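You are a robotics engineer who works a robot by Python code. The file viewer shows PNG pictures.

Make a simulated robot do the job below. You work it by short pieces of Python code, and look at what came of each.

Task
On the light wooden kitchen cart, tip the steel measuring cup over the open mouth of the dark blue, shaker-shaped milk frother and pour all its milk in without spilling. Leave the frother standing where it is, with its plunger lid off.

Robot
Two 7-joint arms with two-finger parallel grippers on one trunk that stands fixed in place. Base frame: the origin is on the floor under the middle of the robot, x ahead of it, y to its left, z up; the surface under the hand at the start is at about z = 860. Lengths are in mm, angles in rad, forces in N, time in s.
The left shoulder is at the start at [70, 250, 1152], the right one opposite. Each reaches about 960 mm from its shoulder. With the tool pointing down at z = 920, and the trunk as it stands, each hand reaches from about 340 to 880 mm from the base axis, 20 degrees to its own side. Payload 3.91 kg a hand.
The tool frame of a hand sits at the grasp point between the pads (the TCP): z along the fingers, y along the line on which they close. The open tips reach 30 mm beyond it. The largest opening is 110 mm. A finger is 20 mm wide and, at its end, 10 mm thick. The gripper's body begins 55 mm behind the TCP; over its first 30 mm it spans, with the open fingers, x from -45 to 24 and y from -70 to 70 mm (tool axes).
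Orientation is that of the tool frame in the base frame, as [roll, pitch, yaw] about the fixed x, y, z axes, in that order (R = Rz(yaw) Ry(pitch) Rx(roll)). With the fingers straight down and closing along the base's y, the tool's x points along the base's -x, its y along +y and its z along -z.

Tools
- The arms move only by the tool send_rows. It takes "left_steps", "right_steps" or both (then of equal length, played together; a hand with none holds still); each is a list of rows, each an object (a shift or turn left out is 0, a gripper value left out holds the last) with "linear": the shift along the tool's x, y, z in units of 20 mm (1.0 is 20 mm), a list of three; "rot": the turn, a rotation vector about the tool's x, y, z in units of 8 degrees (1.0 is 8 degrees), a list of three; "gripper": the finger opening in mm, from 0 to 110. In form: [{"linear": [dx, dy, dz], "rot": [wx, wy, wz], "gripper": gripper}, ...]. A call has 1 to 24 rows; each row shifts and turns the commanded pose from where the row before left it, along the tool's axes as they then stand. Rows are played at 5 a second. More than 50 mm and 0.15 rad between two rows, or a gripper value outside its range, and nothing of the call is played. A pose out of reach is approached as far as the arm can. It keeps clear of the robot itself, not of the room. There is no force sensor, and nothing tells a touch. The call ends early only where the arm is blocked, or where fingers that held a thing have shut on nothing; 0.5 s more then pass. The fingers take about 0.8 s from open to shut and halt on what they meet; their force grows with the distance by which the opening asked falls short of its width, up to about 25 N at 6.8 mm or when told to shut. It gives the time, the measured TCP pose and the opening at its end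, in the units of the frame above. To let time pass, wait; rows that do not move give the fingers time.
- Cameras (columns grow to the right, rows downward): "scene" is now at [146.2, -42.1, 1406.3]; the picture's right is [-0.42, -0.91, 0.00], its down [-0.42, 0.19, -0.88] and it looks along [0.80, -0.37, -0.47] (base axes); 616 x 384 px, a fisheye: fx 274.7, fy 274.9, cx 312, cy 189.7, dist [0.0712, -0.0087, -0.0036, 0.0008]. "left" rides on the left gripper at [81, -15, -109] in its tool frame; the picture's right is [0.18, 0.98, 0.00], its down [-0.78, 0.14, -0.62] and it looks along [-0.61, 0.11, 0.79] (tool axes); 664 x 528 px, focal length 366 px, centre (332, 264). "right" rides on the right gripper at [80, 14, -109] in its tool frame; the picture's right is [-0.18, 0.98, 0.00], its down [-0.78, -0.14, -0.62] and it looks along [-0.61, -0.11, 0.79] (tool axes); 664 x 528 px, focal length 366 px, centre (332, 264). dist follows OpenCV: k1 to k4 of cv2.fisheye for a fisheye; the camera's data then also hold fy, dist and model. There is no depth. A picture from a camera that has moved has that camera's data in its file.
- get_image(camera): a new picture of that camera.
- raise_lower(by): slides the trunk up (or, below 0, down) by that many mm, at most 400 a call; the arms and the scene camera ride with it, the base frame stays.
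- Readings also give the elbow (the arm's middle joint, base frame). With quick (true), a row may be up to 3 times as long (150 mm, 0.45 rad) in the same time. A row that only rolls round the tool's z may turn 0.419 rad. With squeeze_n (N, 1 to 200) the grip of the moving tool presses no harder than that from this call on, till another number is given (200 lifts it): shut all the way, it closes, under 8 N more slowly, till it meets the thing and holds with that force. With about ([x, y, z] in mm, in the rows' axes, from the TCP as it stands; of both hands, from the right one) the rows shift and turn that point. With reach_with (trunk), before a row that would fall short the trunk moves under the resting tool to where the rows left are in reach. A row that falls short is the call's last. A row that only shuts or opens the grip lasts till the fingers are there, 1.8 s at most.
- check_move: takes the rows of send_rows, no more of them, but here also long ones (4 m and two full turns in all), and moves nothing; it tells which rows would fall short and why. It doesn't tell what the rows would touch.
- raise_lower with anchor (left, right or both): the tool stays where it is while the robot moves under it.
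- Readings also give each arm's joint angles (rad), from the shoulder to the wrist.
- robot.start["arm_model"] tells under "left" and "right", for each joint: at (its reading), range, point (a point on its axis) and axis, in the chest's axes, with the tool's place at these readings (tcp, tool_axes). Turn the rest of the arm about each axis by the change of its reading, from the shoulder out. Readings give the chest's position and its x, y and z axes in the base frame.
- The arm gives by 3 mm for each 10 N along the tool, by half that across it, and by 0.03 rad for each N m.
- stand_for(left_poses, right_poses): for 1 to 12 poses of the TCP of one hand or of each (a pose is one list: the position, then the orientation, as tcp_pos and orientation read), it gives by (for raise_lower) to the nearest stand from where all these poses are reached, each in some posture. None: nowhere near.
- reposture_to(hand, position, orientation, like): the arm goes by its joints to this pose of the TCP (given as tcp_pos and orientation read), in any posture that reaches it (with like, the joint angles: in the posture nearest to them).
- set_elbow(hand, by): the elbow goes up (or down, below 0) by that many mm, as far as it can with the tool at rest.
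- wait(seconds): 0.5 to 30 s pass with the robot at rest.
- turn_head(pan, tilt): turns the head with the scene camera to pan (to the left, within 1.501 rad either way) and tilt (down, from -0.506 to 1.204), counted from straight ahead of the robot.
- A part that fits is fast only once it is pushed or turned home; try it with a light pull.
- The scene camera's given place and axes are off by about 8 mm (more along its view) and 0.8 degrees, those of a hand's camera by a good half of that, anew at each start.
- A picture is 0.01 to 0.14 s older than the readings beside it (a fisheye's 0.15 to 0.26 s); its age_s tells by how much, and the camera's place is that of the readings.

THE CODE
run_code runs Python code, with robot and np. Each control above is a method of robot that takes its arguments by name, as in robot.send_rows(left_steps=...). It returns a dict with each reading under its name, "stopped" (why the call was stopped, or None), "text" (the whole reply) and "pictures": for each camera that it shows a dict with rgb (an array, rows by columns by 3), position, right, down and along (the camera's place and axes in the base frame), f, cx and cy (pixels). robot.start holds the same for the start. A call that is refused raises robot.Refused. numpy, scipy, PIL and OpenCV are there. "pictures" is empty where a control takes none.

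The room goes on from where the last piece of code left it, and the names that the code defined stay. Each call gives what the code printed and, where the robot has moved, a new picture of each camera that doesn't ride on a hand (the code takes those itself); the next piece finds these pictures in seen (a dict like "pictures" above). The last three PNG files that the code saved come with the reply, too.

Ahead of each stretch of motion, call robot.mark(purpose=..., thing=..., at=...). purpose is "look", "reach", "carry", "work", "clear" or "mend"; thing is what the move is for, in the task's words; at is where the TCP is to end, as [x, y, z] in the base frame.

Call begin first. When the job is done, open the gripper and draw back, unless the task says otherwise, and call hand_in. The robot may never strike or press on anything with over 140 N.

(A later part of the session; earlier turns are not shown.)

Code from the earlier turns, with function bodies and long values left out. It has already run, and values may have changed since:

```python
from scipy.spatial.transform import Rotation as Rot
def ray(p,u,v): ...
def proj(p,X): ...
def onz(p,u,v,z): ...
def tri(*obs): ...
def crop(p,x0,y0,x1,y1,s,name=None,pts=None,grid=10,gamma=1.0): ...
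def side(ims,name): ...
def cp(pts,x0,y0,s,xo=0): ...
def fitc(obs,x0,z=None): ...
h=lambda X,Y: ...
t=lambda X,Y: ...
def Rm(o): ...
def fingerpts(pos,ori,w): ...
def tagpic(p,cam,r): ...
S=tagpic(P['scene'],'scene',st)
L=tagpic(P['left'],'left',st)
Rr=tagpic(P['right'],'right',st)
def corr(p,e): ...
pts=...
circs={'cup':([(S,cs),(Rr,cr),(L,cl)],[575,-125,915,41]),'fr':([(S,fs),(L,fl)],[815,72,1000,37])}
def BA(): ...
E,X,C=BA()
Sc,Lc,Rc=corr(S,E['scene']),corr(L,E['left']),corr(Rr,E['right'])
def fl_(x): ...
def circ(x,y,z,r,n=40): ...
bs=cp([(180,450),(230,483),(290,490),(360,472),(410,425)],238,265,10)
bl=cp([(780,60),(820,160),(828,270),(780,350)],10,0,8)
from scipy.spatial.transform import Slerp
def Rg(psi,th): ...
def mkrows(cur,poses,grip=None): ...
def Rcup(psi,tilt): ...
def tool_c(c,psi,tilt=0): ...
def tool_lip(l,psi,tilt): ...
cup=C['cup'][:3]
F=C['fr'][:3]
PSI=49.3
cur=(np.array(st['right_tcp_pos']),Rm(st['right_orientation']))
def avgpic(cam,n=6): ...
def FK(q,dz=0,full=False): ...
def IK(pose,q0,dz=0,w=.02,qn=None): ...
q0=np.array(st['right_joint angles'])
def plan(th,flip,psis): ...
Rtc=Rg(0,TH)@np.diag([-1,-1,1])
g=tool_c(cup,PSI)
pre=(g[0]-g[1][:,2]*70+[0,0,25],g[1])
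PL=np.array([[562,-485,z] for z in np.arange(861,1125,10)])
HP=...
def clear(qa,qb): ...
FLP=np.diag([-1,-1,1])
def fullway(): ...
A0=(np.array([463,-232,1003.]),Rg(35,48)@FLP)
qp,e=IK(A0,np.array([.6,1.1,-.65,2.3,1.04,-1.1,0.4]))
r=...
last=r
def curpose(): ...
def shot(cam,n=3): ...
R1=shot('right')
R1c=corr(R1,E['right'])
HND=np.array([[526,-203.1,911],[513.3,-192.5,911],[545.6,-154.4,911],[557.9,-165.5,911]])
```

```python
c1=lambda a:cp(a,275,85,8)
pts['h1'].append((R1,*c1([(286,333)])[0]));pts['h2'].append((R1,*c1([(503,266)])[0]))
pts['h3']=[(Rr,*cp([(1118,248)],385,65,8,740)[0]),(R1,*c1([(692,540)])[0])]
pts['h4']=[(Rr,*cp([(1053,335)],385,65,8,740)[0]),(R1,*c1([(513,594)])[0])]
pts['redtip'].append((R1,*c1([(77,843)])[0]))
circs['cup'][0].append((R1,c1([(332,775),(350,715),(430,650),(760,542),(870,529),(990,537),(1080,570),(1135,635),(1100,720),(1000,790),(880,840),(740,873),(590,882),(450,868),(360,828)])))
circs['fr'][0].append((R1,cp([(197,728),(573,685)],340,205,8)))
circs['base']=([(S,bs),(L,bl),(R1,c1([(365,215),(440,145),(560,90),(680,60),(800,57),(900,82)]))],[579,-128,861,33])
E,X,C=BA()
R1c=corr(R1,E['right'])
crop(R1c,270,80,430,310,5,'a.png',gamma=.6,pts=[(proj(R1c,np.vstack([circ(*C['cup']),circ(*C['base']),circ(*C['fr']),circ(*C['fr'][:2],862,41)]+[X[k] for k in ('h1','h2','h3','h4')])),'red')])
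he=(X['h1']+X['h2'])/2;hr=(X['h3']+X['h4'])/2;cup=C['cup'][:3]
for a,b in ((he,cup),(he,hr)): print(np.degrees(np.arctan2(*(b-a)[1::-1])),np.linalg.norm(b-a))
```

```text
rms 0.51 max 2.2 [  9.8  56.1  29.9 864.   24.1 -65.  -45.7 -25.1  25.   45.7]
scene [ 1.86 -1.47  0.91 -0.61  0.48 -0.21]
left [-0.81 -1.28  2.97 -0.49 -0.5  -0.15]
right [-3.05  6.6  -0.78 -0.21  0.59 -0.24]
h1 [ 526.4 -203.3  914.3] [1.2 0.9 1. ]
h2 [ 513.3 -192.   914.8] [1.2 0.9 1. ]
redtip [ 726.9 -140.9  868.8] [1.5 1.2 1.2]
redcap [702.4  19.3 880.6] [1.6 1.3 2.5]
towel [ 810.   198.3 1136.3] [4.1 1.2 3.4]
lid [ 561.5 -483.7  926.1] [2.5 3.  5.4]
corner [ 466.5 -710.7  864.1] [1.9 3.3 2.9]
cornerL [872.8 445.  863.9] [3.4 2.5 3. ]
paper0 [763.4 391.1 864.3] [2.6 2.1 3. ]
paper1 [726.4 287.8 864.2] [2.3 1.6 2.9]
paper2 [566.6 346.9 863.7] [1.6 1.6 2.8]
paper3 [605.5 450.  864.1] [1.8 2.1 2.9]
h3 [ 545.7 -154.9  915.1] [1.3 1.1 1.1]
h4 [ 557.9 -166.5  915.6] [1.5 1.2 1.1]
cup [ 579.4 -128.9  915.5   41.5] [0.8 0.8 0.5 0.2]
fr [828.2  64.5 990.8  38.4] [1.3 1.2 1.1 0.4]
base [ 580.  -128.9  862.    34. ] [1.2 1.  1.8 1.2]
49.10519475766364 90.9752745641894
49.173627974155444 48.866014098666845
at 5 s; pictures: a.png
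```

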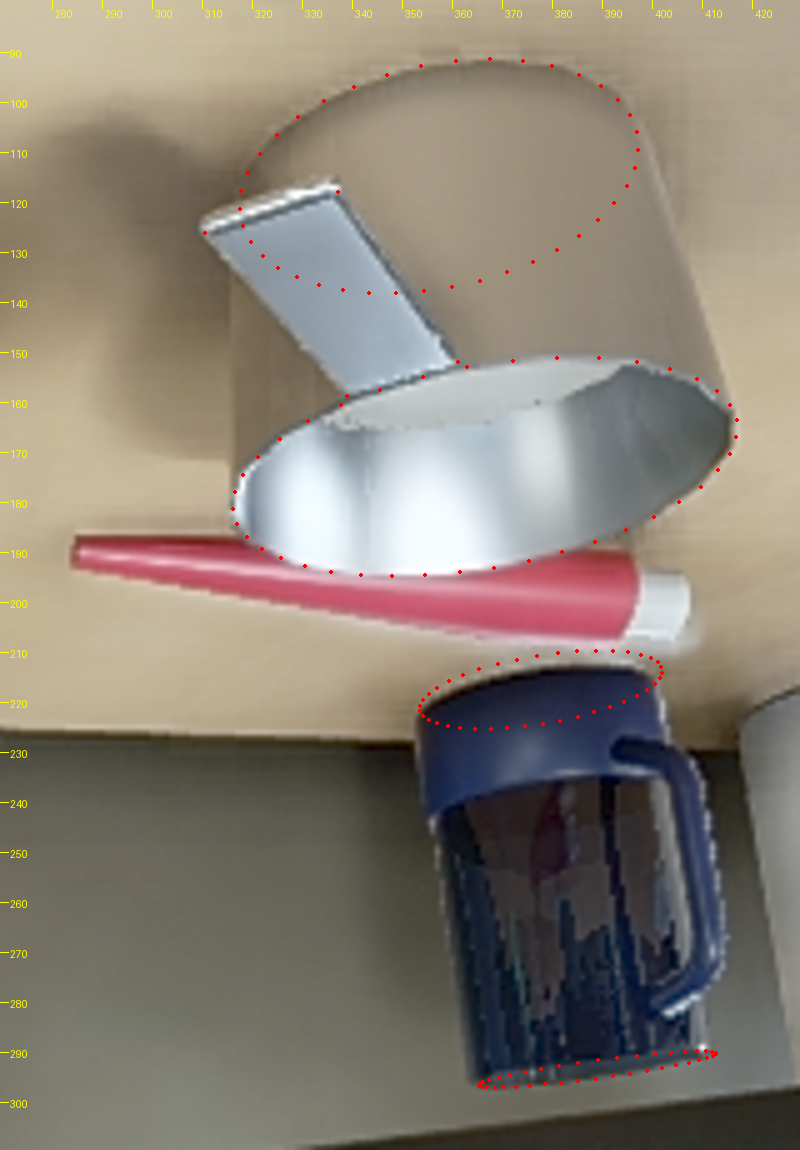

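```python
PSI=49.1;F=C['fr'][:3];tc=np.array([-76.,0,2]);g=tool_c(cup,PSI)
sm=lambda s:(lambda s:s*s*(3-2*s))(np.clip(s,0,1))
def bez(P_,s):
    P_=np.array(P_,float)
    while len(P_)>1:P_=P_[:-1]*(1-s)+P_[1:]*s
    return P_[0]
def go(poses,grip=None,start=None,**kw):
    global last
    rows=mkrows(start or curpose(),poses,grip)
    print('max step',round(max(np.linalg.norm(r['linear'])*20 for r in rows),1),'mm',round(max(np.linalg.norm(r['rot'])*8 for r in rows),1),'deg')
    last=robot.send_rows(right_steps=rows,**kw)
    p,R=curpose()
    print('t',last['time'],'stopped',last['stopped'],'pos',p,'err',(p-poses[-1][0]).round(1),np.degrees(Rot.from_matrix(R@poses[-1][1].T).as_rotvec()).round(2),'w',last['right_gripper_width'],'q',last['right_joint angles'],'elbow',last['right_elbow'])
p0,R0=curpose();sl=Slerp([0,1],Rot.from_matrix([R0,g[1]]))
N=12
poses=[(bez([p0,g[0]-g[1][:,2]*50+[0,0,5],g[0]],sm(i/N)),sl(sm(i/(N-3))).as_matrix()) for i in range(1,N+1)]
robot.mark(purpose='reach',thing='steel measuring cup',at=g[0].round().tolist())
go(poses,grip=[max(42,110-12*i) for i in range(1,N+1)])
R2=shot('right');R2c=corr(R2,E['right'])
HND=np.array([X[k] for k in ('h1','h2','h3','h4')])
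crop(R2c,200,100,520,340,4,'a.png',gamma=.7,pts=[(proj(R2c,np.vstack([circ(*C['cup']),circ(*C['base']),HND])),'red')],grid=20)
```

```text
max step 14.7 mm 3.8 deg
t 7.5 stopped None pos [ 529.2 -188.6  917.3] err [-0.5 -2.2 -0.2] [-0.23 -0.16 -0.1 ] w 41.9 q [0.456, 1.045, -0.686, 2.224, 1.019, -0.681, 0.08] elbow [177.3, -589.6, 967.9]
at 8 s; pictures: scene, a.png
```

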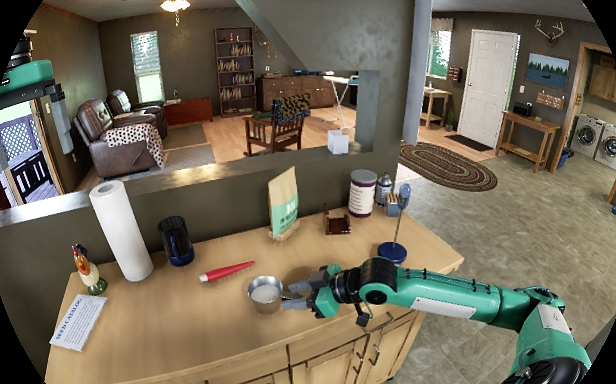

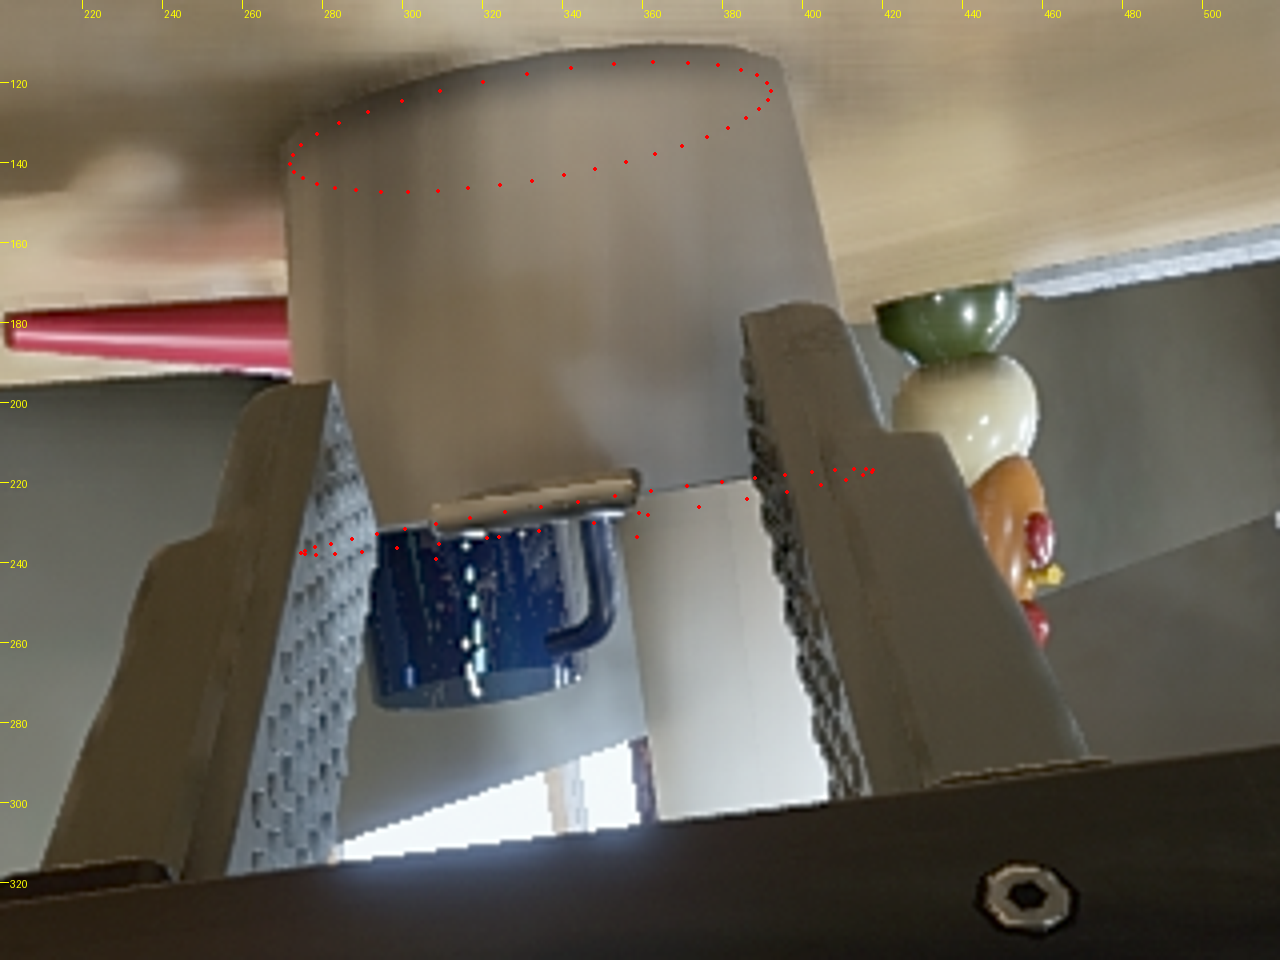

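```python
g=(g[0]+[0,0,-1.7],g[1])
robot.mark(purpose='reach',thing='steel measuring cup',at=g[0].round().tolist())
go([g,g,g],grip=[30,22,0])
G0=curpose()
R3=shot('right');R3c=corr(R3,E['right'])
crop(R3c,200,100,520,340,4,'a.png',gamma=.7,pts=[(proj(R3c,np.vstack([circ(*C['cup']),circ(*C['base']),HND])),'red')],grid=20)
```

```text
max step 2.7 mm 0.3 deg
t 8.8 stopped None pos [ 528.6 -185.4  916.7] err [-1.1  1.   0.9] [0.   0.28 0.3 ] w 17.8 q [0.461, 1.038, -0.693, 2.22, 1.031, -0.682, 0.073] elbow [180.9, -586.4, 969.7]
at 9 s; pictures: scene, a.png
```

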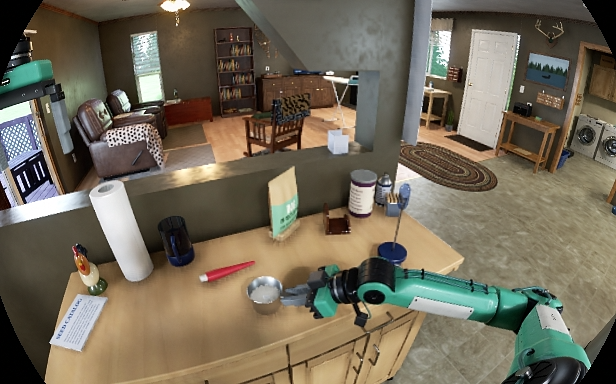

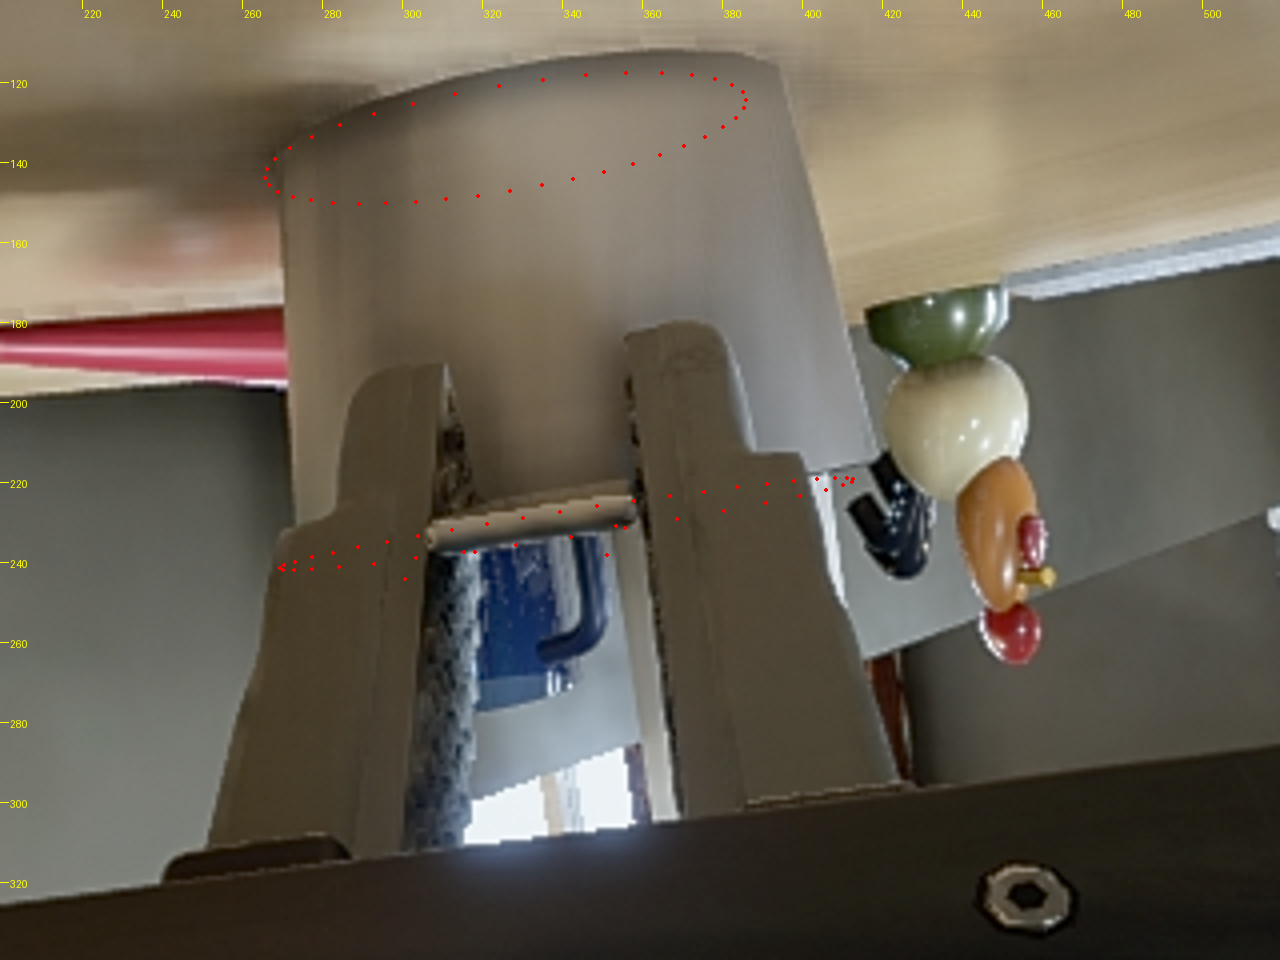

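```python
robot.mark(purpose='carry',thing='steel measuring cup',at=tool_lip(F+[0,-40,45],15,0)[0].round().tolist())
poses=[(g[0]+[0,0,z],g[1]) for z in (0,2,7,14,20)]
go(poses,grip=0,start=g);cmd=poses[-1]
R4=shot('right');R4c=corr(R4,E['right'])
side([crop(R3,250,90,440,300,4,gamma=.7,grid=20),crop(R4,250,90,440,300,4,gamma=.7,grid=20)],'a.png')
```

```text
max step 7.0 mm 0.0 deg
t 10.7 stopped None pos [ 530.2 -185.4  935.7] err [ 0.5  1.  -0.1] [-0.36  0.56  0.25] w 17.8 q [0.497, 1.045, -0.679, 2.238, 1.056, -0.724, 0.093] elbow [182.9, -590.1, 973.9]
at 11 s; pictures: scene, a.png
```

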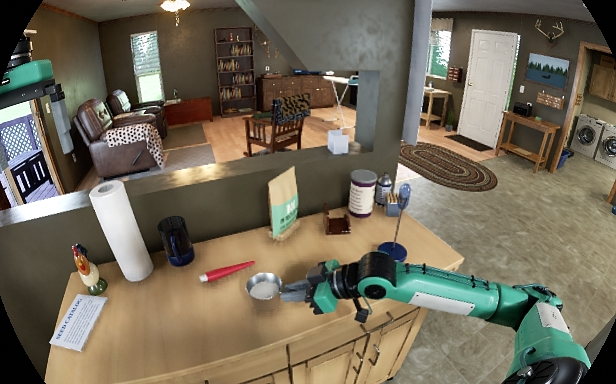

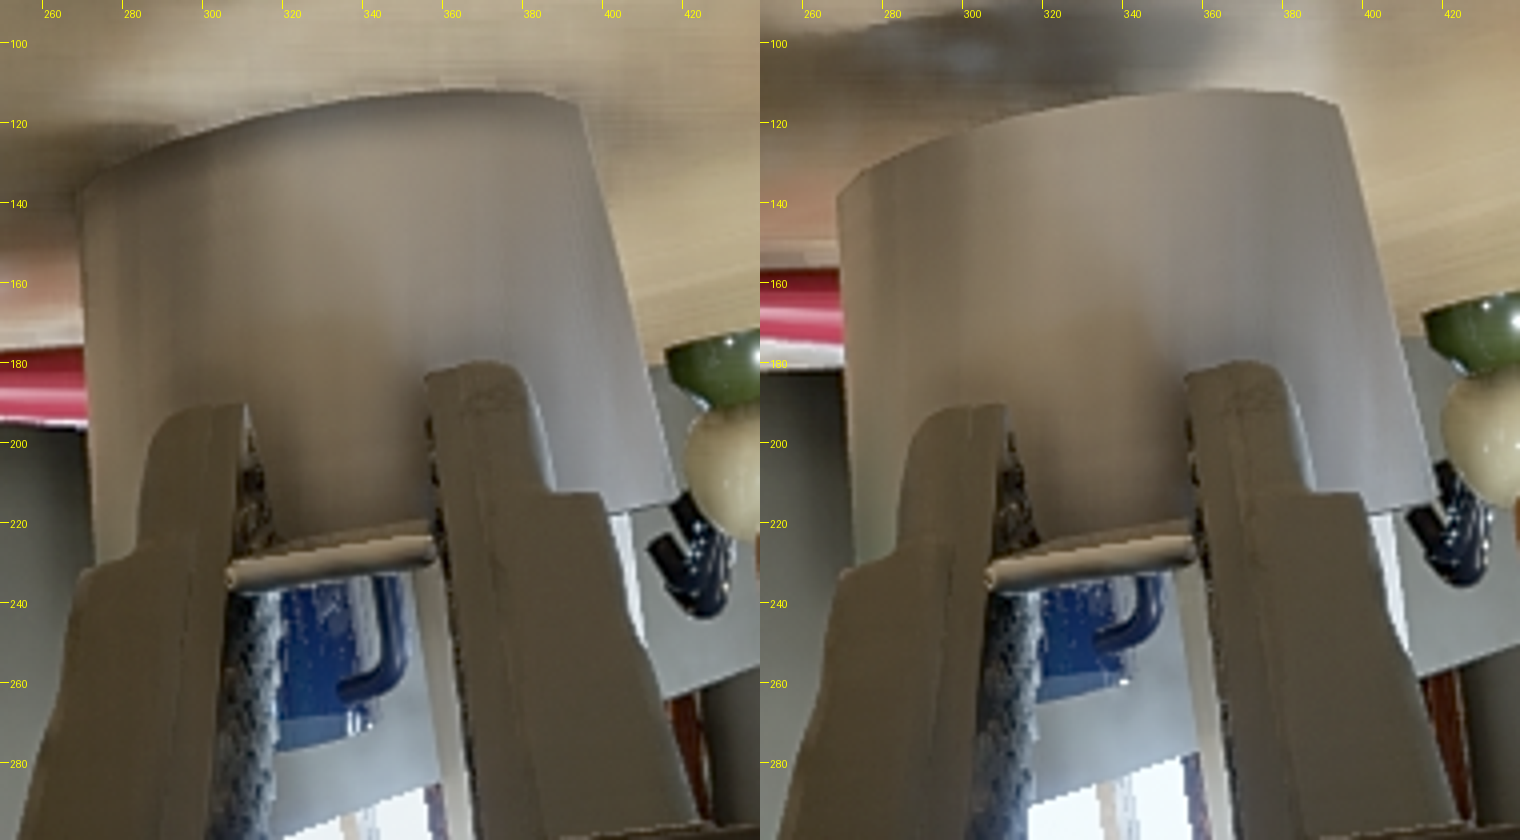

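```python
tc=np.array([-76.,0,3.5]);RC=41.5
CUPP=np.vstack([circ(0,0,-53*s,41.5-7.5*s,48) for s in np.linspace(0,1,16)]+[circ(0,0,-53,r_,24) for r_ in (10,20,28)])
def cup_of(pose):
    R=pose[1]@Rtc.T;return pose[0]-R@tc,R
HB=np.array([[x,y,z] for x in(-45,-10,24) for y in(-70,-35,0,35,70) for z in(-55,-85,-110)]+[[x,y,z] for x in(-10,10) for y in(-24,24) for z in (0,30)])
def dcyl(Q,c,r_,top):
    a=np.hypot(Q[:,0]-c[0],Q[:,1]-c[1])-r_;b=Q[:,2]-top
    return (np.hypot(np.maximum(a,0),np.maximum(b,0))+np.minimum(np.maximum(a,b),0)).min()
def clr(pose):
    c,R=cup_of(pose);Q=np.vstack([c+CUPP@R.T,pose[0]+HB@pose[1].T])
    return np.round([dcyl(Q,F,38.6,F[2]),min(dcyl(Q,[x,65],7,980) for x in (765,775,785)),dcyl(Q,X['towel'],47,1137),916-Q[:,0].max()],1)
from scipy.interpolate import PchipInterpolator as PC
TA=[0,12,22,30,45,60,80,100,115]
fd=PC(TA,[45,32,24,19,16,14,12,10,9]);fh=PC(TA,[52,48,42,37,27,20,15,14,15]);fp=PC(TA,[15,15,15,15,16,18,21,24,25])
def pourpose(a):
    ps=float(fp(a));u=np.array([-np.sin(np.radians(ps)),np.cos(np.radians(ps)),0])
    return tool_lip(F-u*fd(a)+[0,0,fh(a)],ps,a)
for a in range(0,116,8): print(a,clr(pourpose(a)))
c0,_=cup_of(cmd);c1_,_=cup_of(pourpose(12));N=20
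carry=[]
for i in range(1,N+1):
    s_=sm(i/N)
    carry.append(tool_c(bez([c0,c0+[20,10,90],c1_+[-70,-70,15],c1_],s_),PSI+(15-PSI)*sm(s_*1.1),12*sm((i-13)/7)))
print(np.min([clr(p) for p in carry],0))
assert np.min([clr(p) for p in carry])>7
robot.mark(purpose='carry',thing='steel measuring cup',at=carry[-1][0].round().tolist())
go(carry,grip=0,start=cmd);cmd=carry[-1]
def views():
    global Rn,Ln,Sn
    Rn=corr(shot('right',1),E['right']);Ln=corr(shot('left',1),E['left']);Sn=corr(shot('scene',1),E['scene'])
    c,R=cup_of(curpose());G=np.vstack([c+circ(0,0,0,RC,24)@R.T]);G2=circ(*F,38.4,24)
    print('lip-F',(c+R@[0,RC,0]-F).round(1),'clear',clr(curpose()))
    crop(Rn,200,20,664,340,3,'a.png',gamma=.7,pts=[(proj(Rn,G),'red'),(proj(Rn,G2),'lime')],grid=20)
    side([crop(Sn,130,165,240,275,7,gamma=.7,pts=[(proj(Sn,G),'red'),(proj(Sn,G2),'lime')]),crop(Ln,150,160,280,290,6,gamma=.7,pts=[(proj(Ln,G),'red'),(proj(Ln,G2),'lime')])],'b.png')
views()
```

```text
0 [ 13.6  66.3 132.6  23.9]
8 [ 11.2  64.1 123.6  26.4]
16 [  9.5  61.9 116.2  28.7]
24 [  8.   59.  109.1  30.9]
32 [  7.6  56.3 102.2  32.8]
40 [ 7.8 53.7 98.9 32.2]
48 [ 8.3 50.4 97.1 31.4]
56 [ 8.8 47.3 97.  30.5]
64 [10.1 45.  97.9 29.9]
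72 [11.7 43.2 99.3 29.9]
80 [14.2 41.9 97.7 30.5]
88 [14.4 41.  95.3 31.5]
96 [14.1 40.1 85.9 33.2]
104 [14.1 39.5 74.6 35.6]
112 [14.7 39.2 63.8 38.5]
[ 10.3  62.9 119.7  27.6]
max step 28.2 mm 4.2 deg
t 15.7 stopped None pos [ 773.   -23.9 1051.4] err [-0.4  0.7  0.5] [-0.11 -0.04 -0.11] w 17.8 q [1.114, 0.244, -0.93, 1.578, 0.269, -1.319, 0.581] elbow [429.3, -332.5, 990.2]
lip-F [  8.  -30.4  48.5] clear [ 10.1  62.7 119.1  27.9]
at 16 s; pictures: scene, a.png, b.png
```

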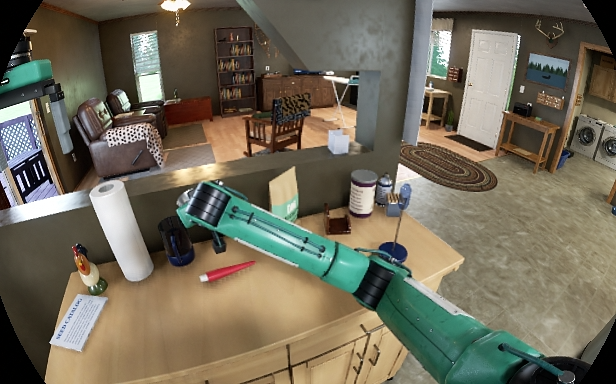

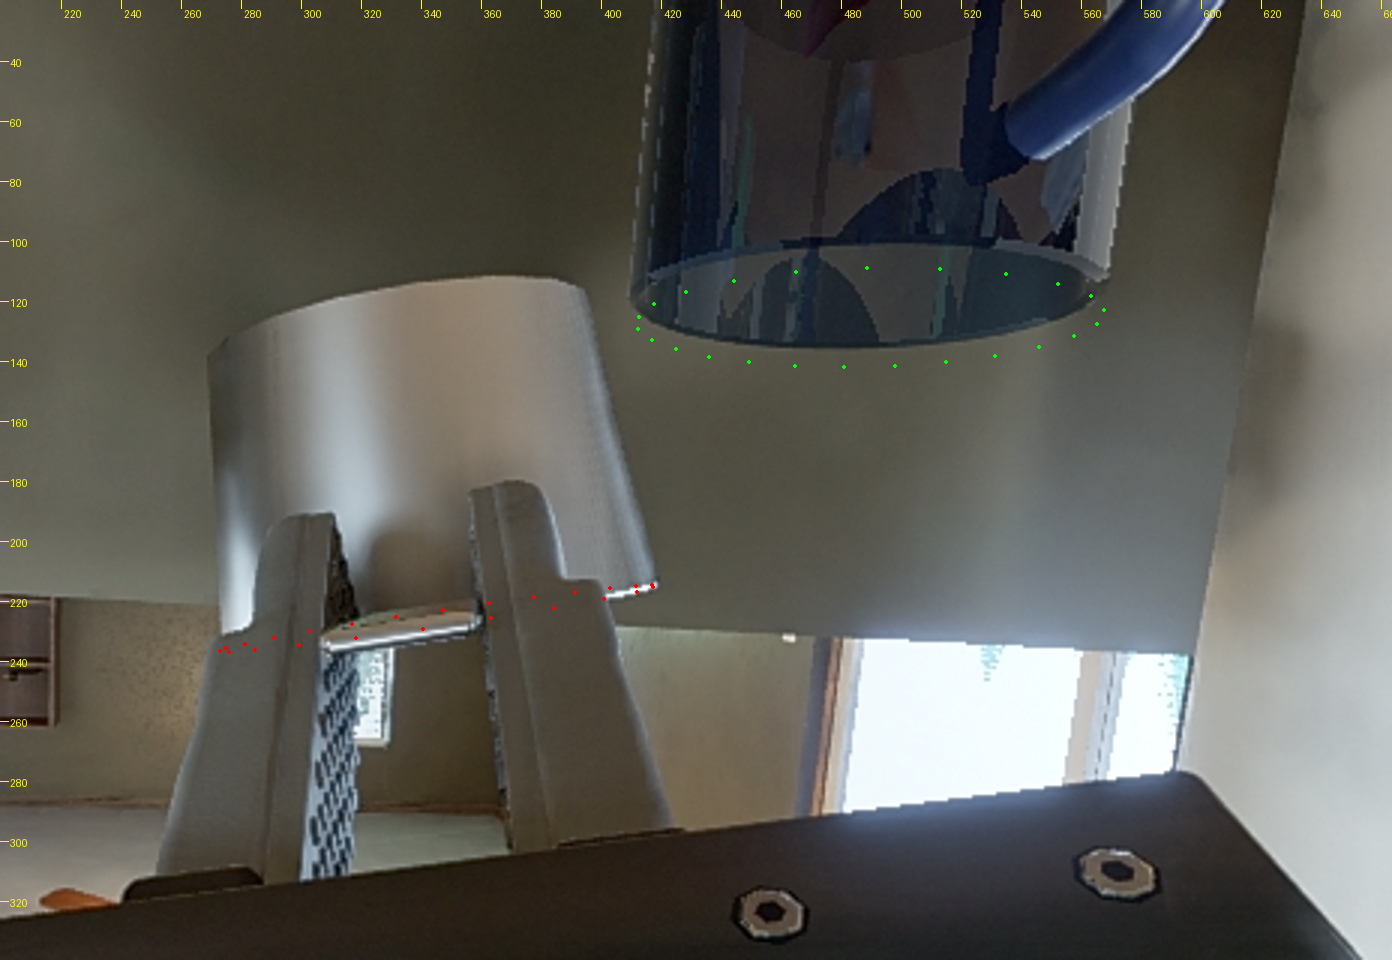

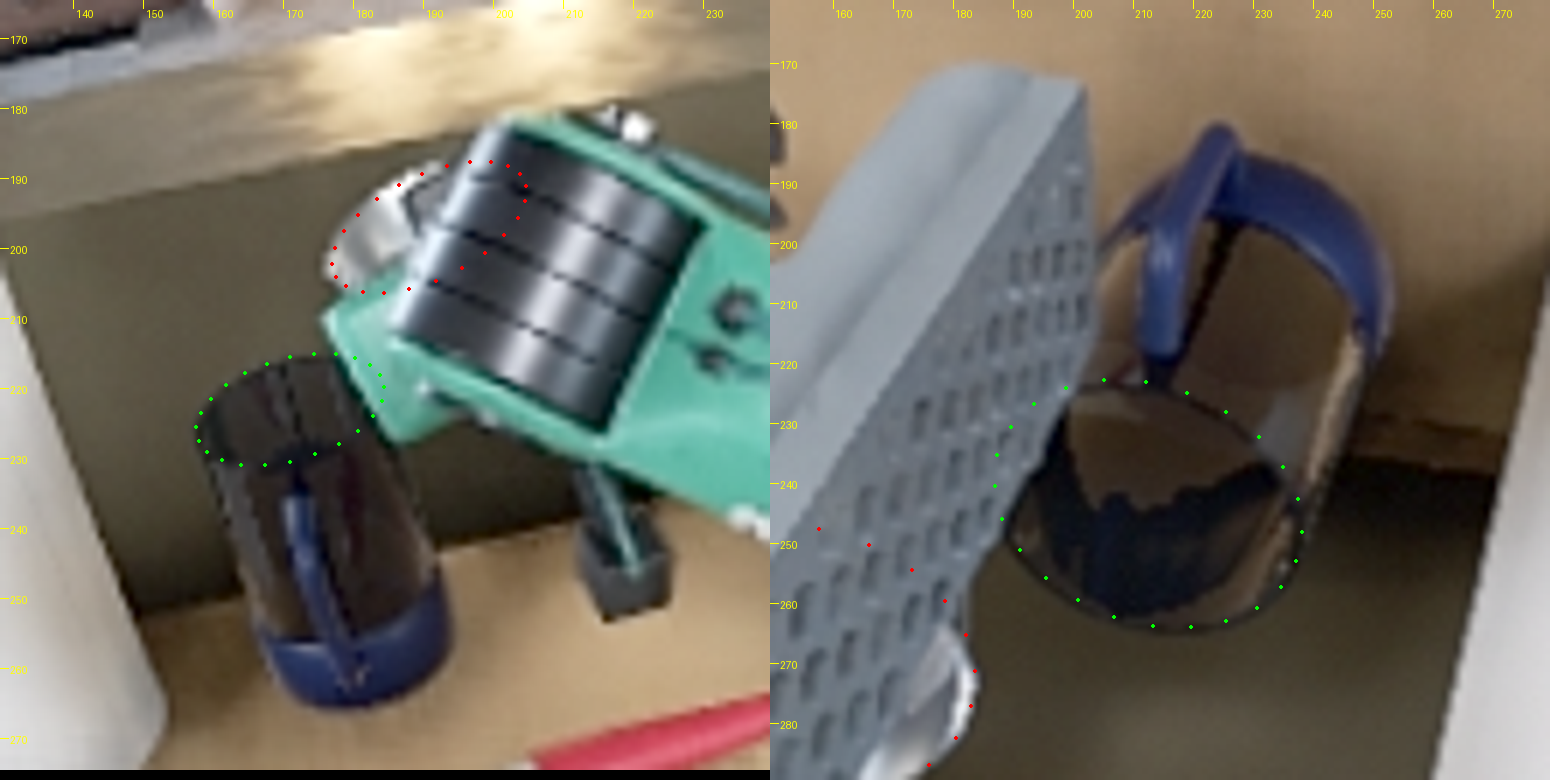

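```python
F=np.array([828.5,64.8,987.5])
ang=[13,15.5,19,22.5,25.5]+list(28+1.7*np.arange(19))
poses=[pourpose(a) for a in ang]
for i,dz in enumerate((2.8,2,1)): poses[i]=(poses[i][0]+[0,0,dz],poses[i][1])
print(robot.check_move(right_steps=mkrows(cmd,[pourpose(a) for a in range(15,116,5)]))['text'])
robot.mark(purpose='work',thing='steel measuring cup: pour its milk into the milk frother',at=pourpose(110)[0].round().tolist())
go(poses,grip=0,start=cmd);cmd=poses[-1]
views()
```

```text
every row is in reach
max step 3.8 mm 3.5 deg
t 21.5 stopped None pos [ 766.2   12.3 1044.5] err [ 0.   2.  -0.7] [ 0.03 -0.06  0.14] w 17.7 q [1.265, 0.183, -1.306, 1.513, -0.03, -1.459, 0.269] elbow [450.7, -304.2, 1037.5]
lip-F [  4.3 -11.3  19.9] clear [ 7.7 43.  95.5 29.8]
at 22 s; pictures: scene, a.png, b.png
```

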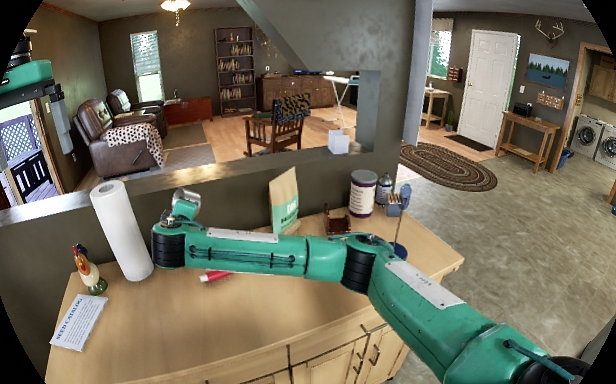

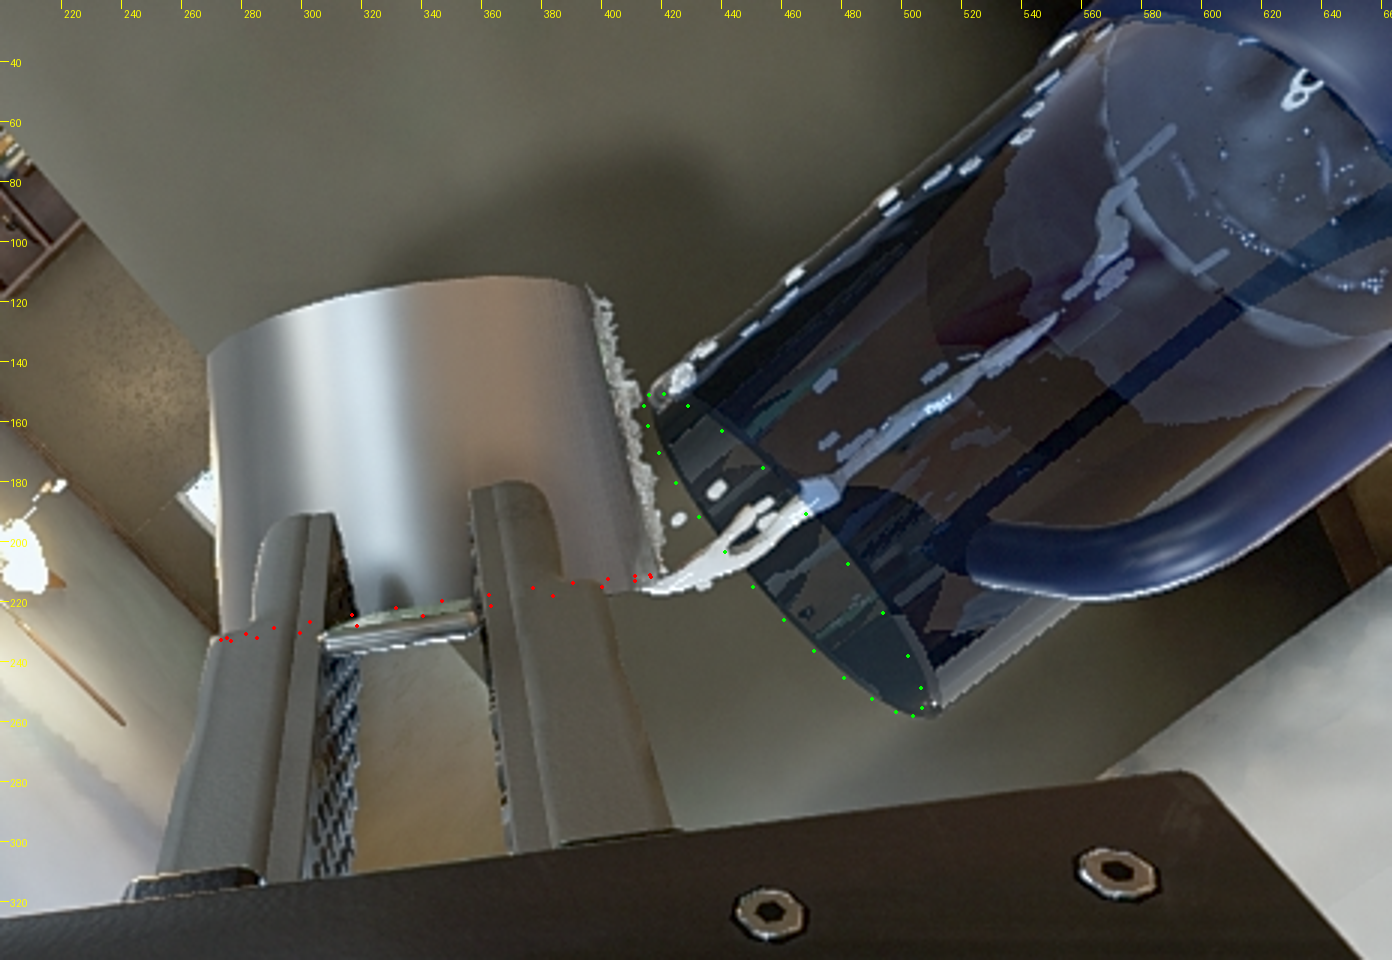

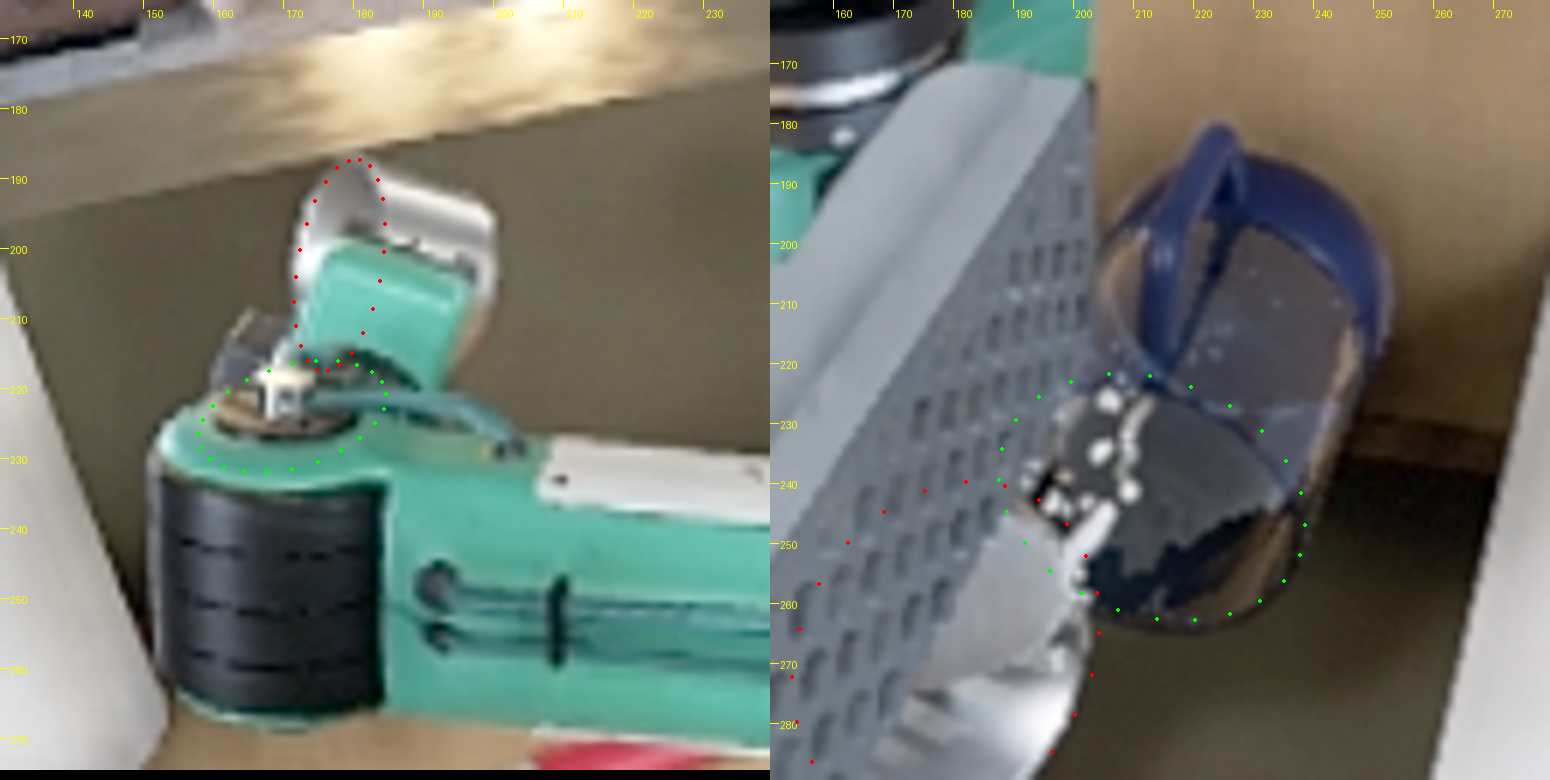

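```python
Rn=corr(shot('right',1),E['right']);Ln=corr(shot('left',1),E['left'])
crop(Rn,340,0,664,280,4,'a.png',gamma=.7,grid=20)
crop(Ln,0,0,400,340,3,'b.png',gamma=.7,grid=20)
```

```text
at 24 s; pictures: a.png, b.png
```

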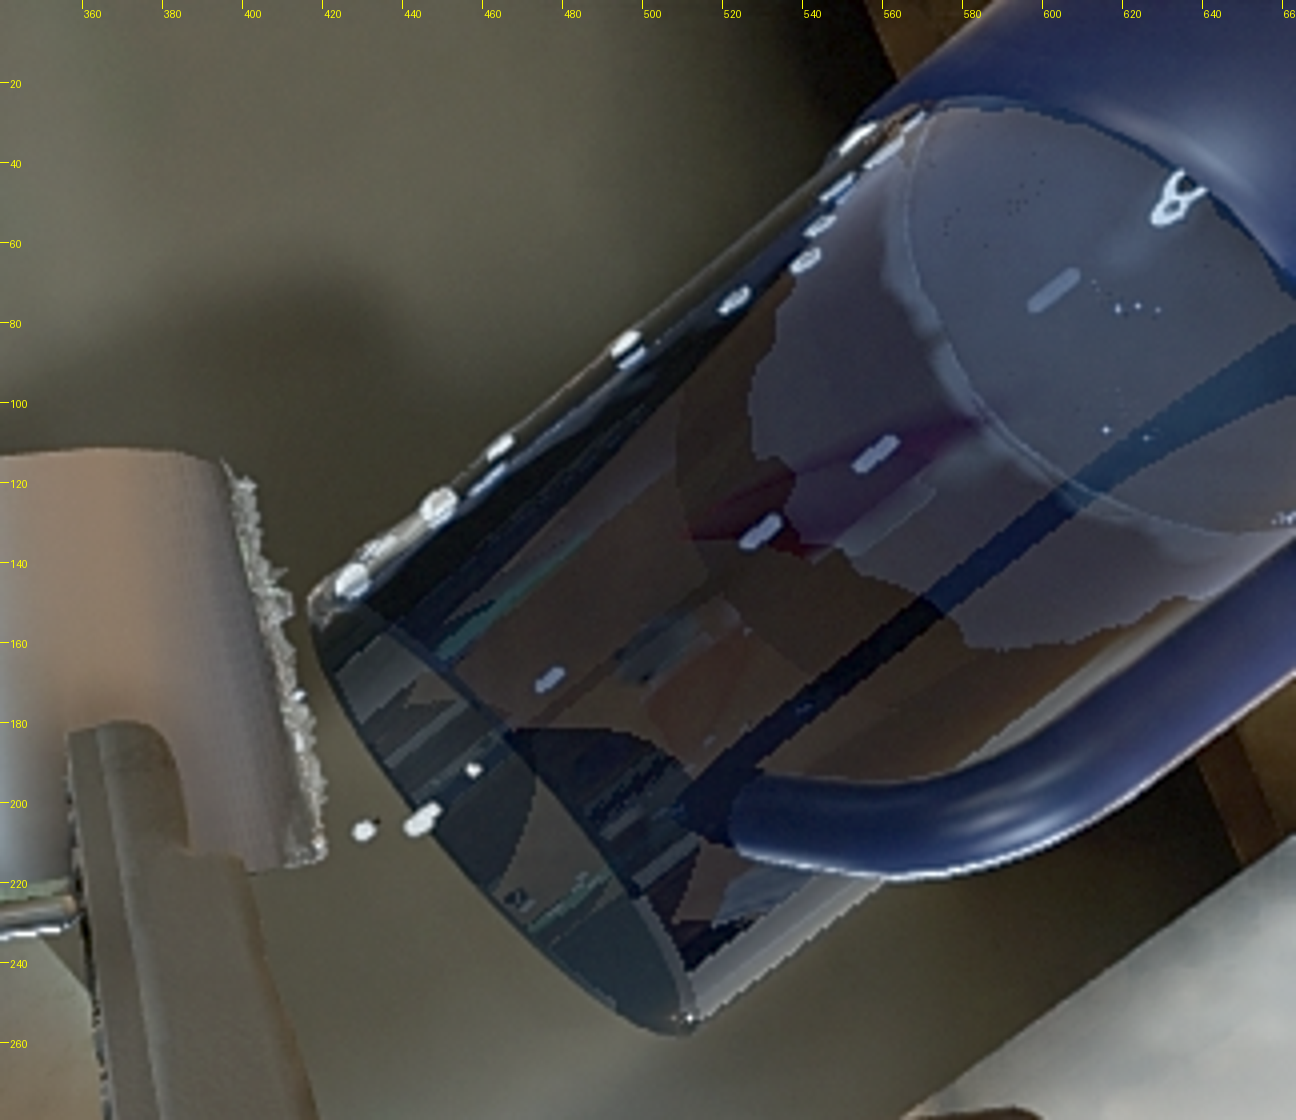

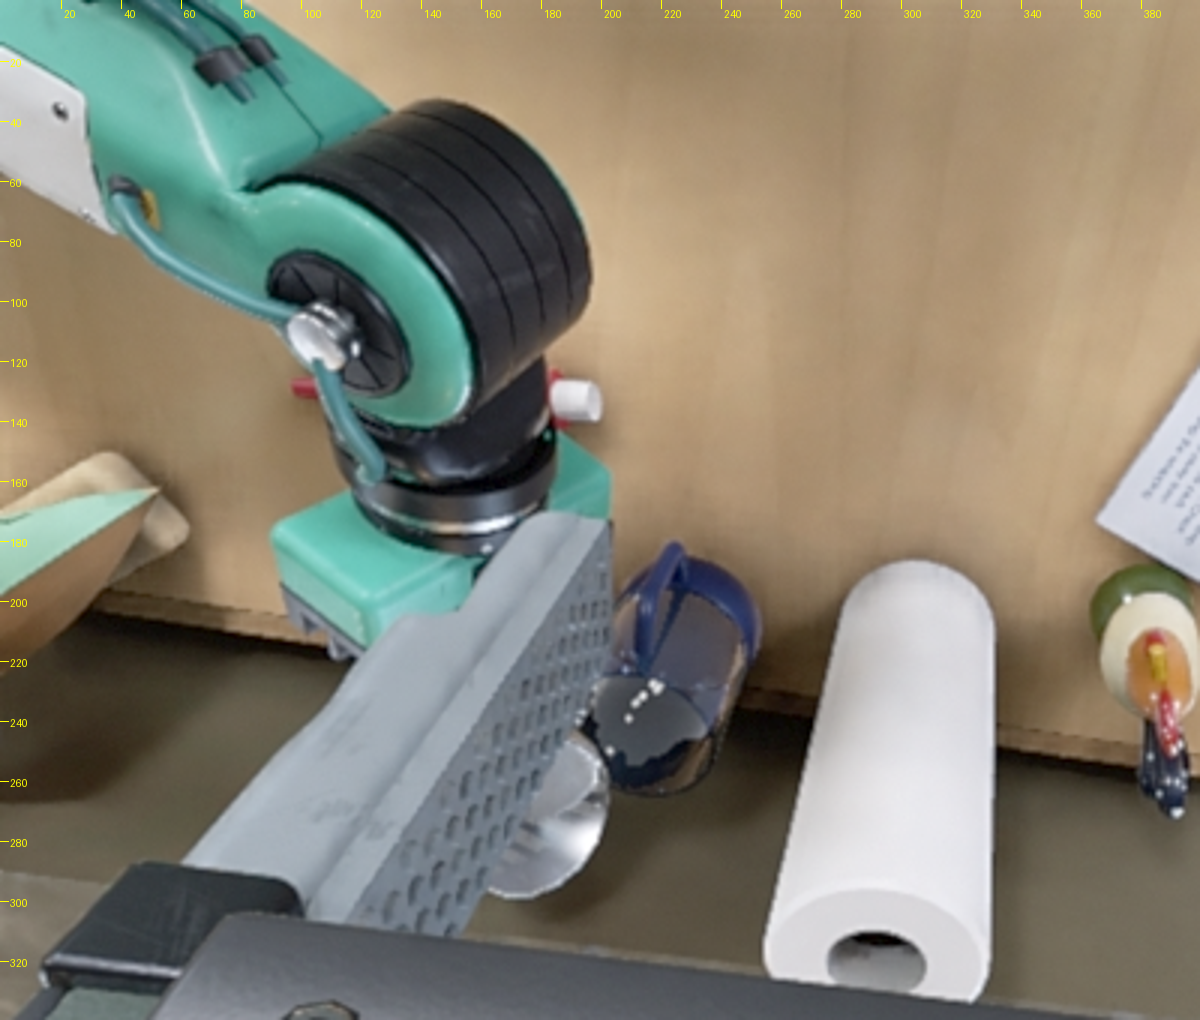

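```python
TA=[58.6,61,65,70,80,90,100,115]
fd=PC(TA,[14.2,8,-2,-8,-9,-7,-3,0]);fh=PC(TA,[20.5,24,25,23,18,15,14,15]);fp=PC(TA,[17.8,18,18.6,19.3,21,22.5,24,25])
ang=[59.3,61,63,65.5,68,70.5,73,75.5,78,81,84,88,92,96,100,104,107,109,110]
poses=[pourpose(a) for a in ang]
print(np.min([clr(p) for p in poses],0));assert np.min([clr(p) for p in poses])>7
robot.mark(purpose='work',thing='steel measuring cup: pour its milk into the milk frother',at=poses[-1][0].round().tolist())
go(poses,grip=0,start=cmd);cmd=poses[-1]
views()
crop(Rn,240,0,664,400,3,'a.png',gamma=.7,grid=20)
```

```text
[10.1 31.5 56.4 30.5]
max step 6.6 mm 4.1 deg
t 28.7 stopped None pos [ 751.2   51.  1039.5] err [-0.7  1.6 -0.2] [-0.34  0.16  0.18] w 17.5 q [1.41, 0.143, -1.73, 1.473, -0.344, -1.456, -0.091] elbow [462.6, -287.7, 1085.7]
lip-F [-1.1  2.2 13.9] clear [13.9 31.3 54.2 42.2]
at 29 s; pictures: scene, b.png, a.png
```

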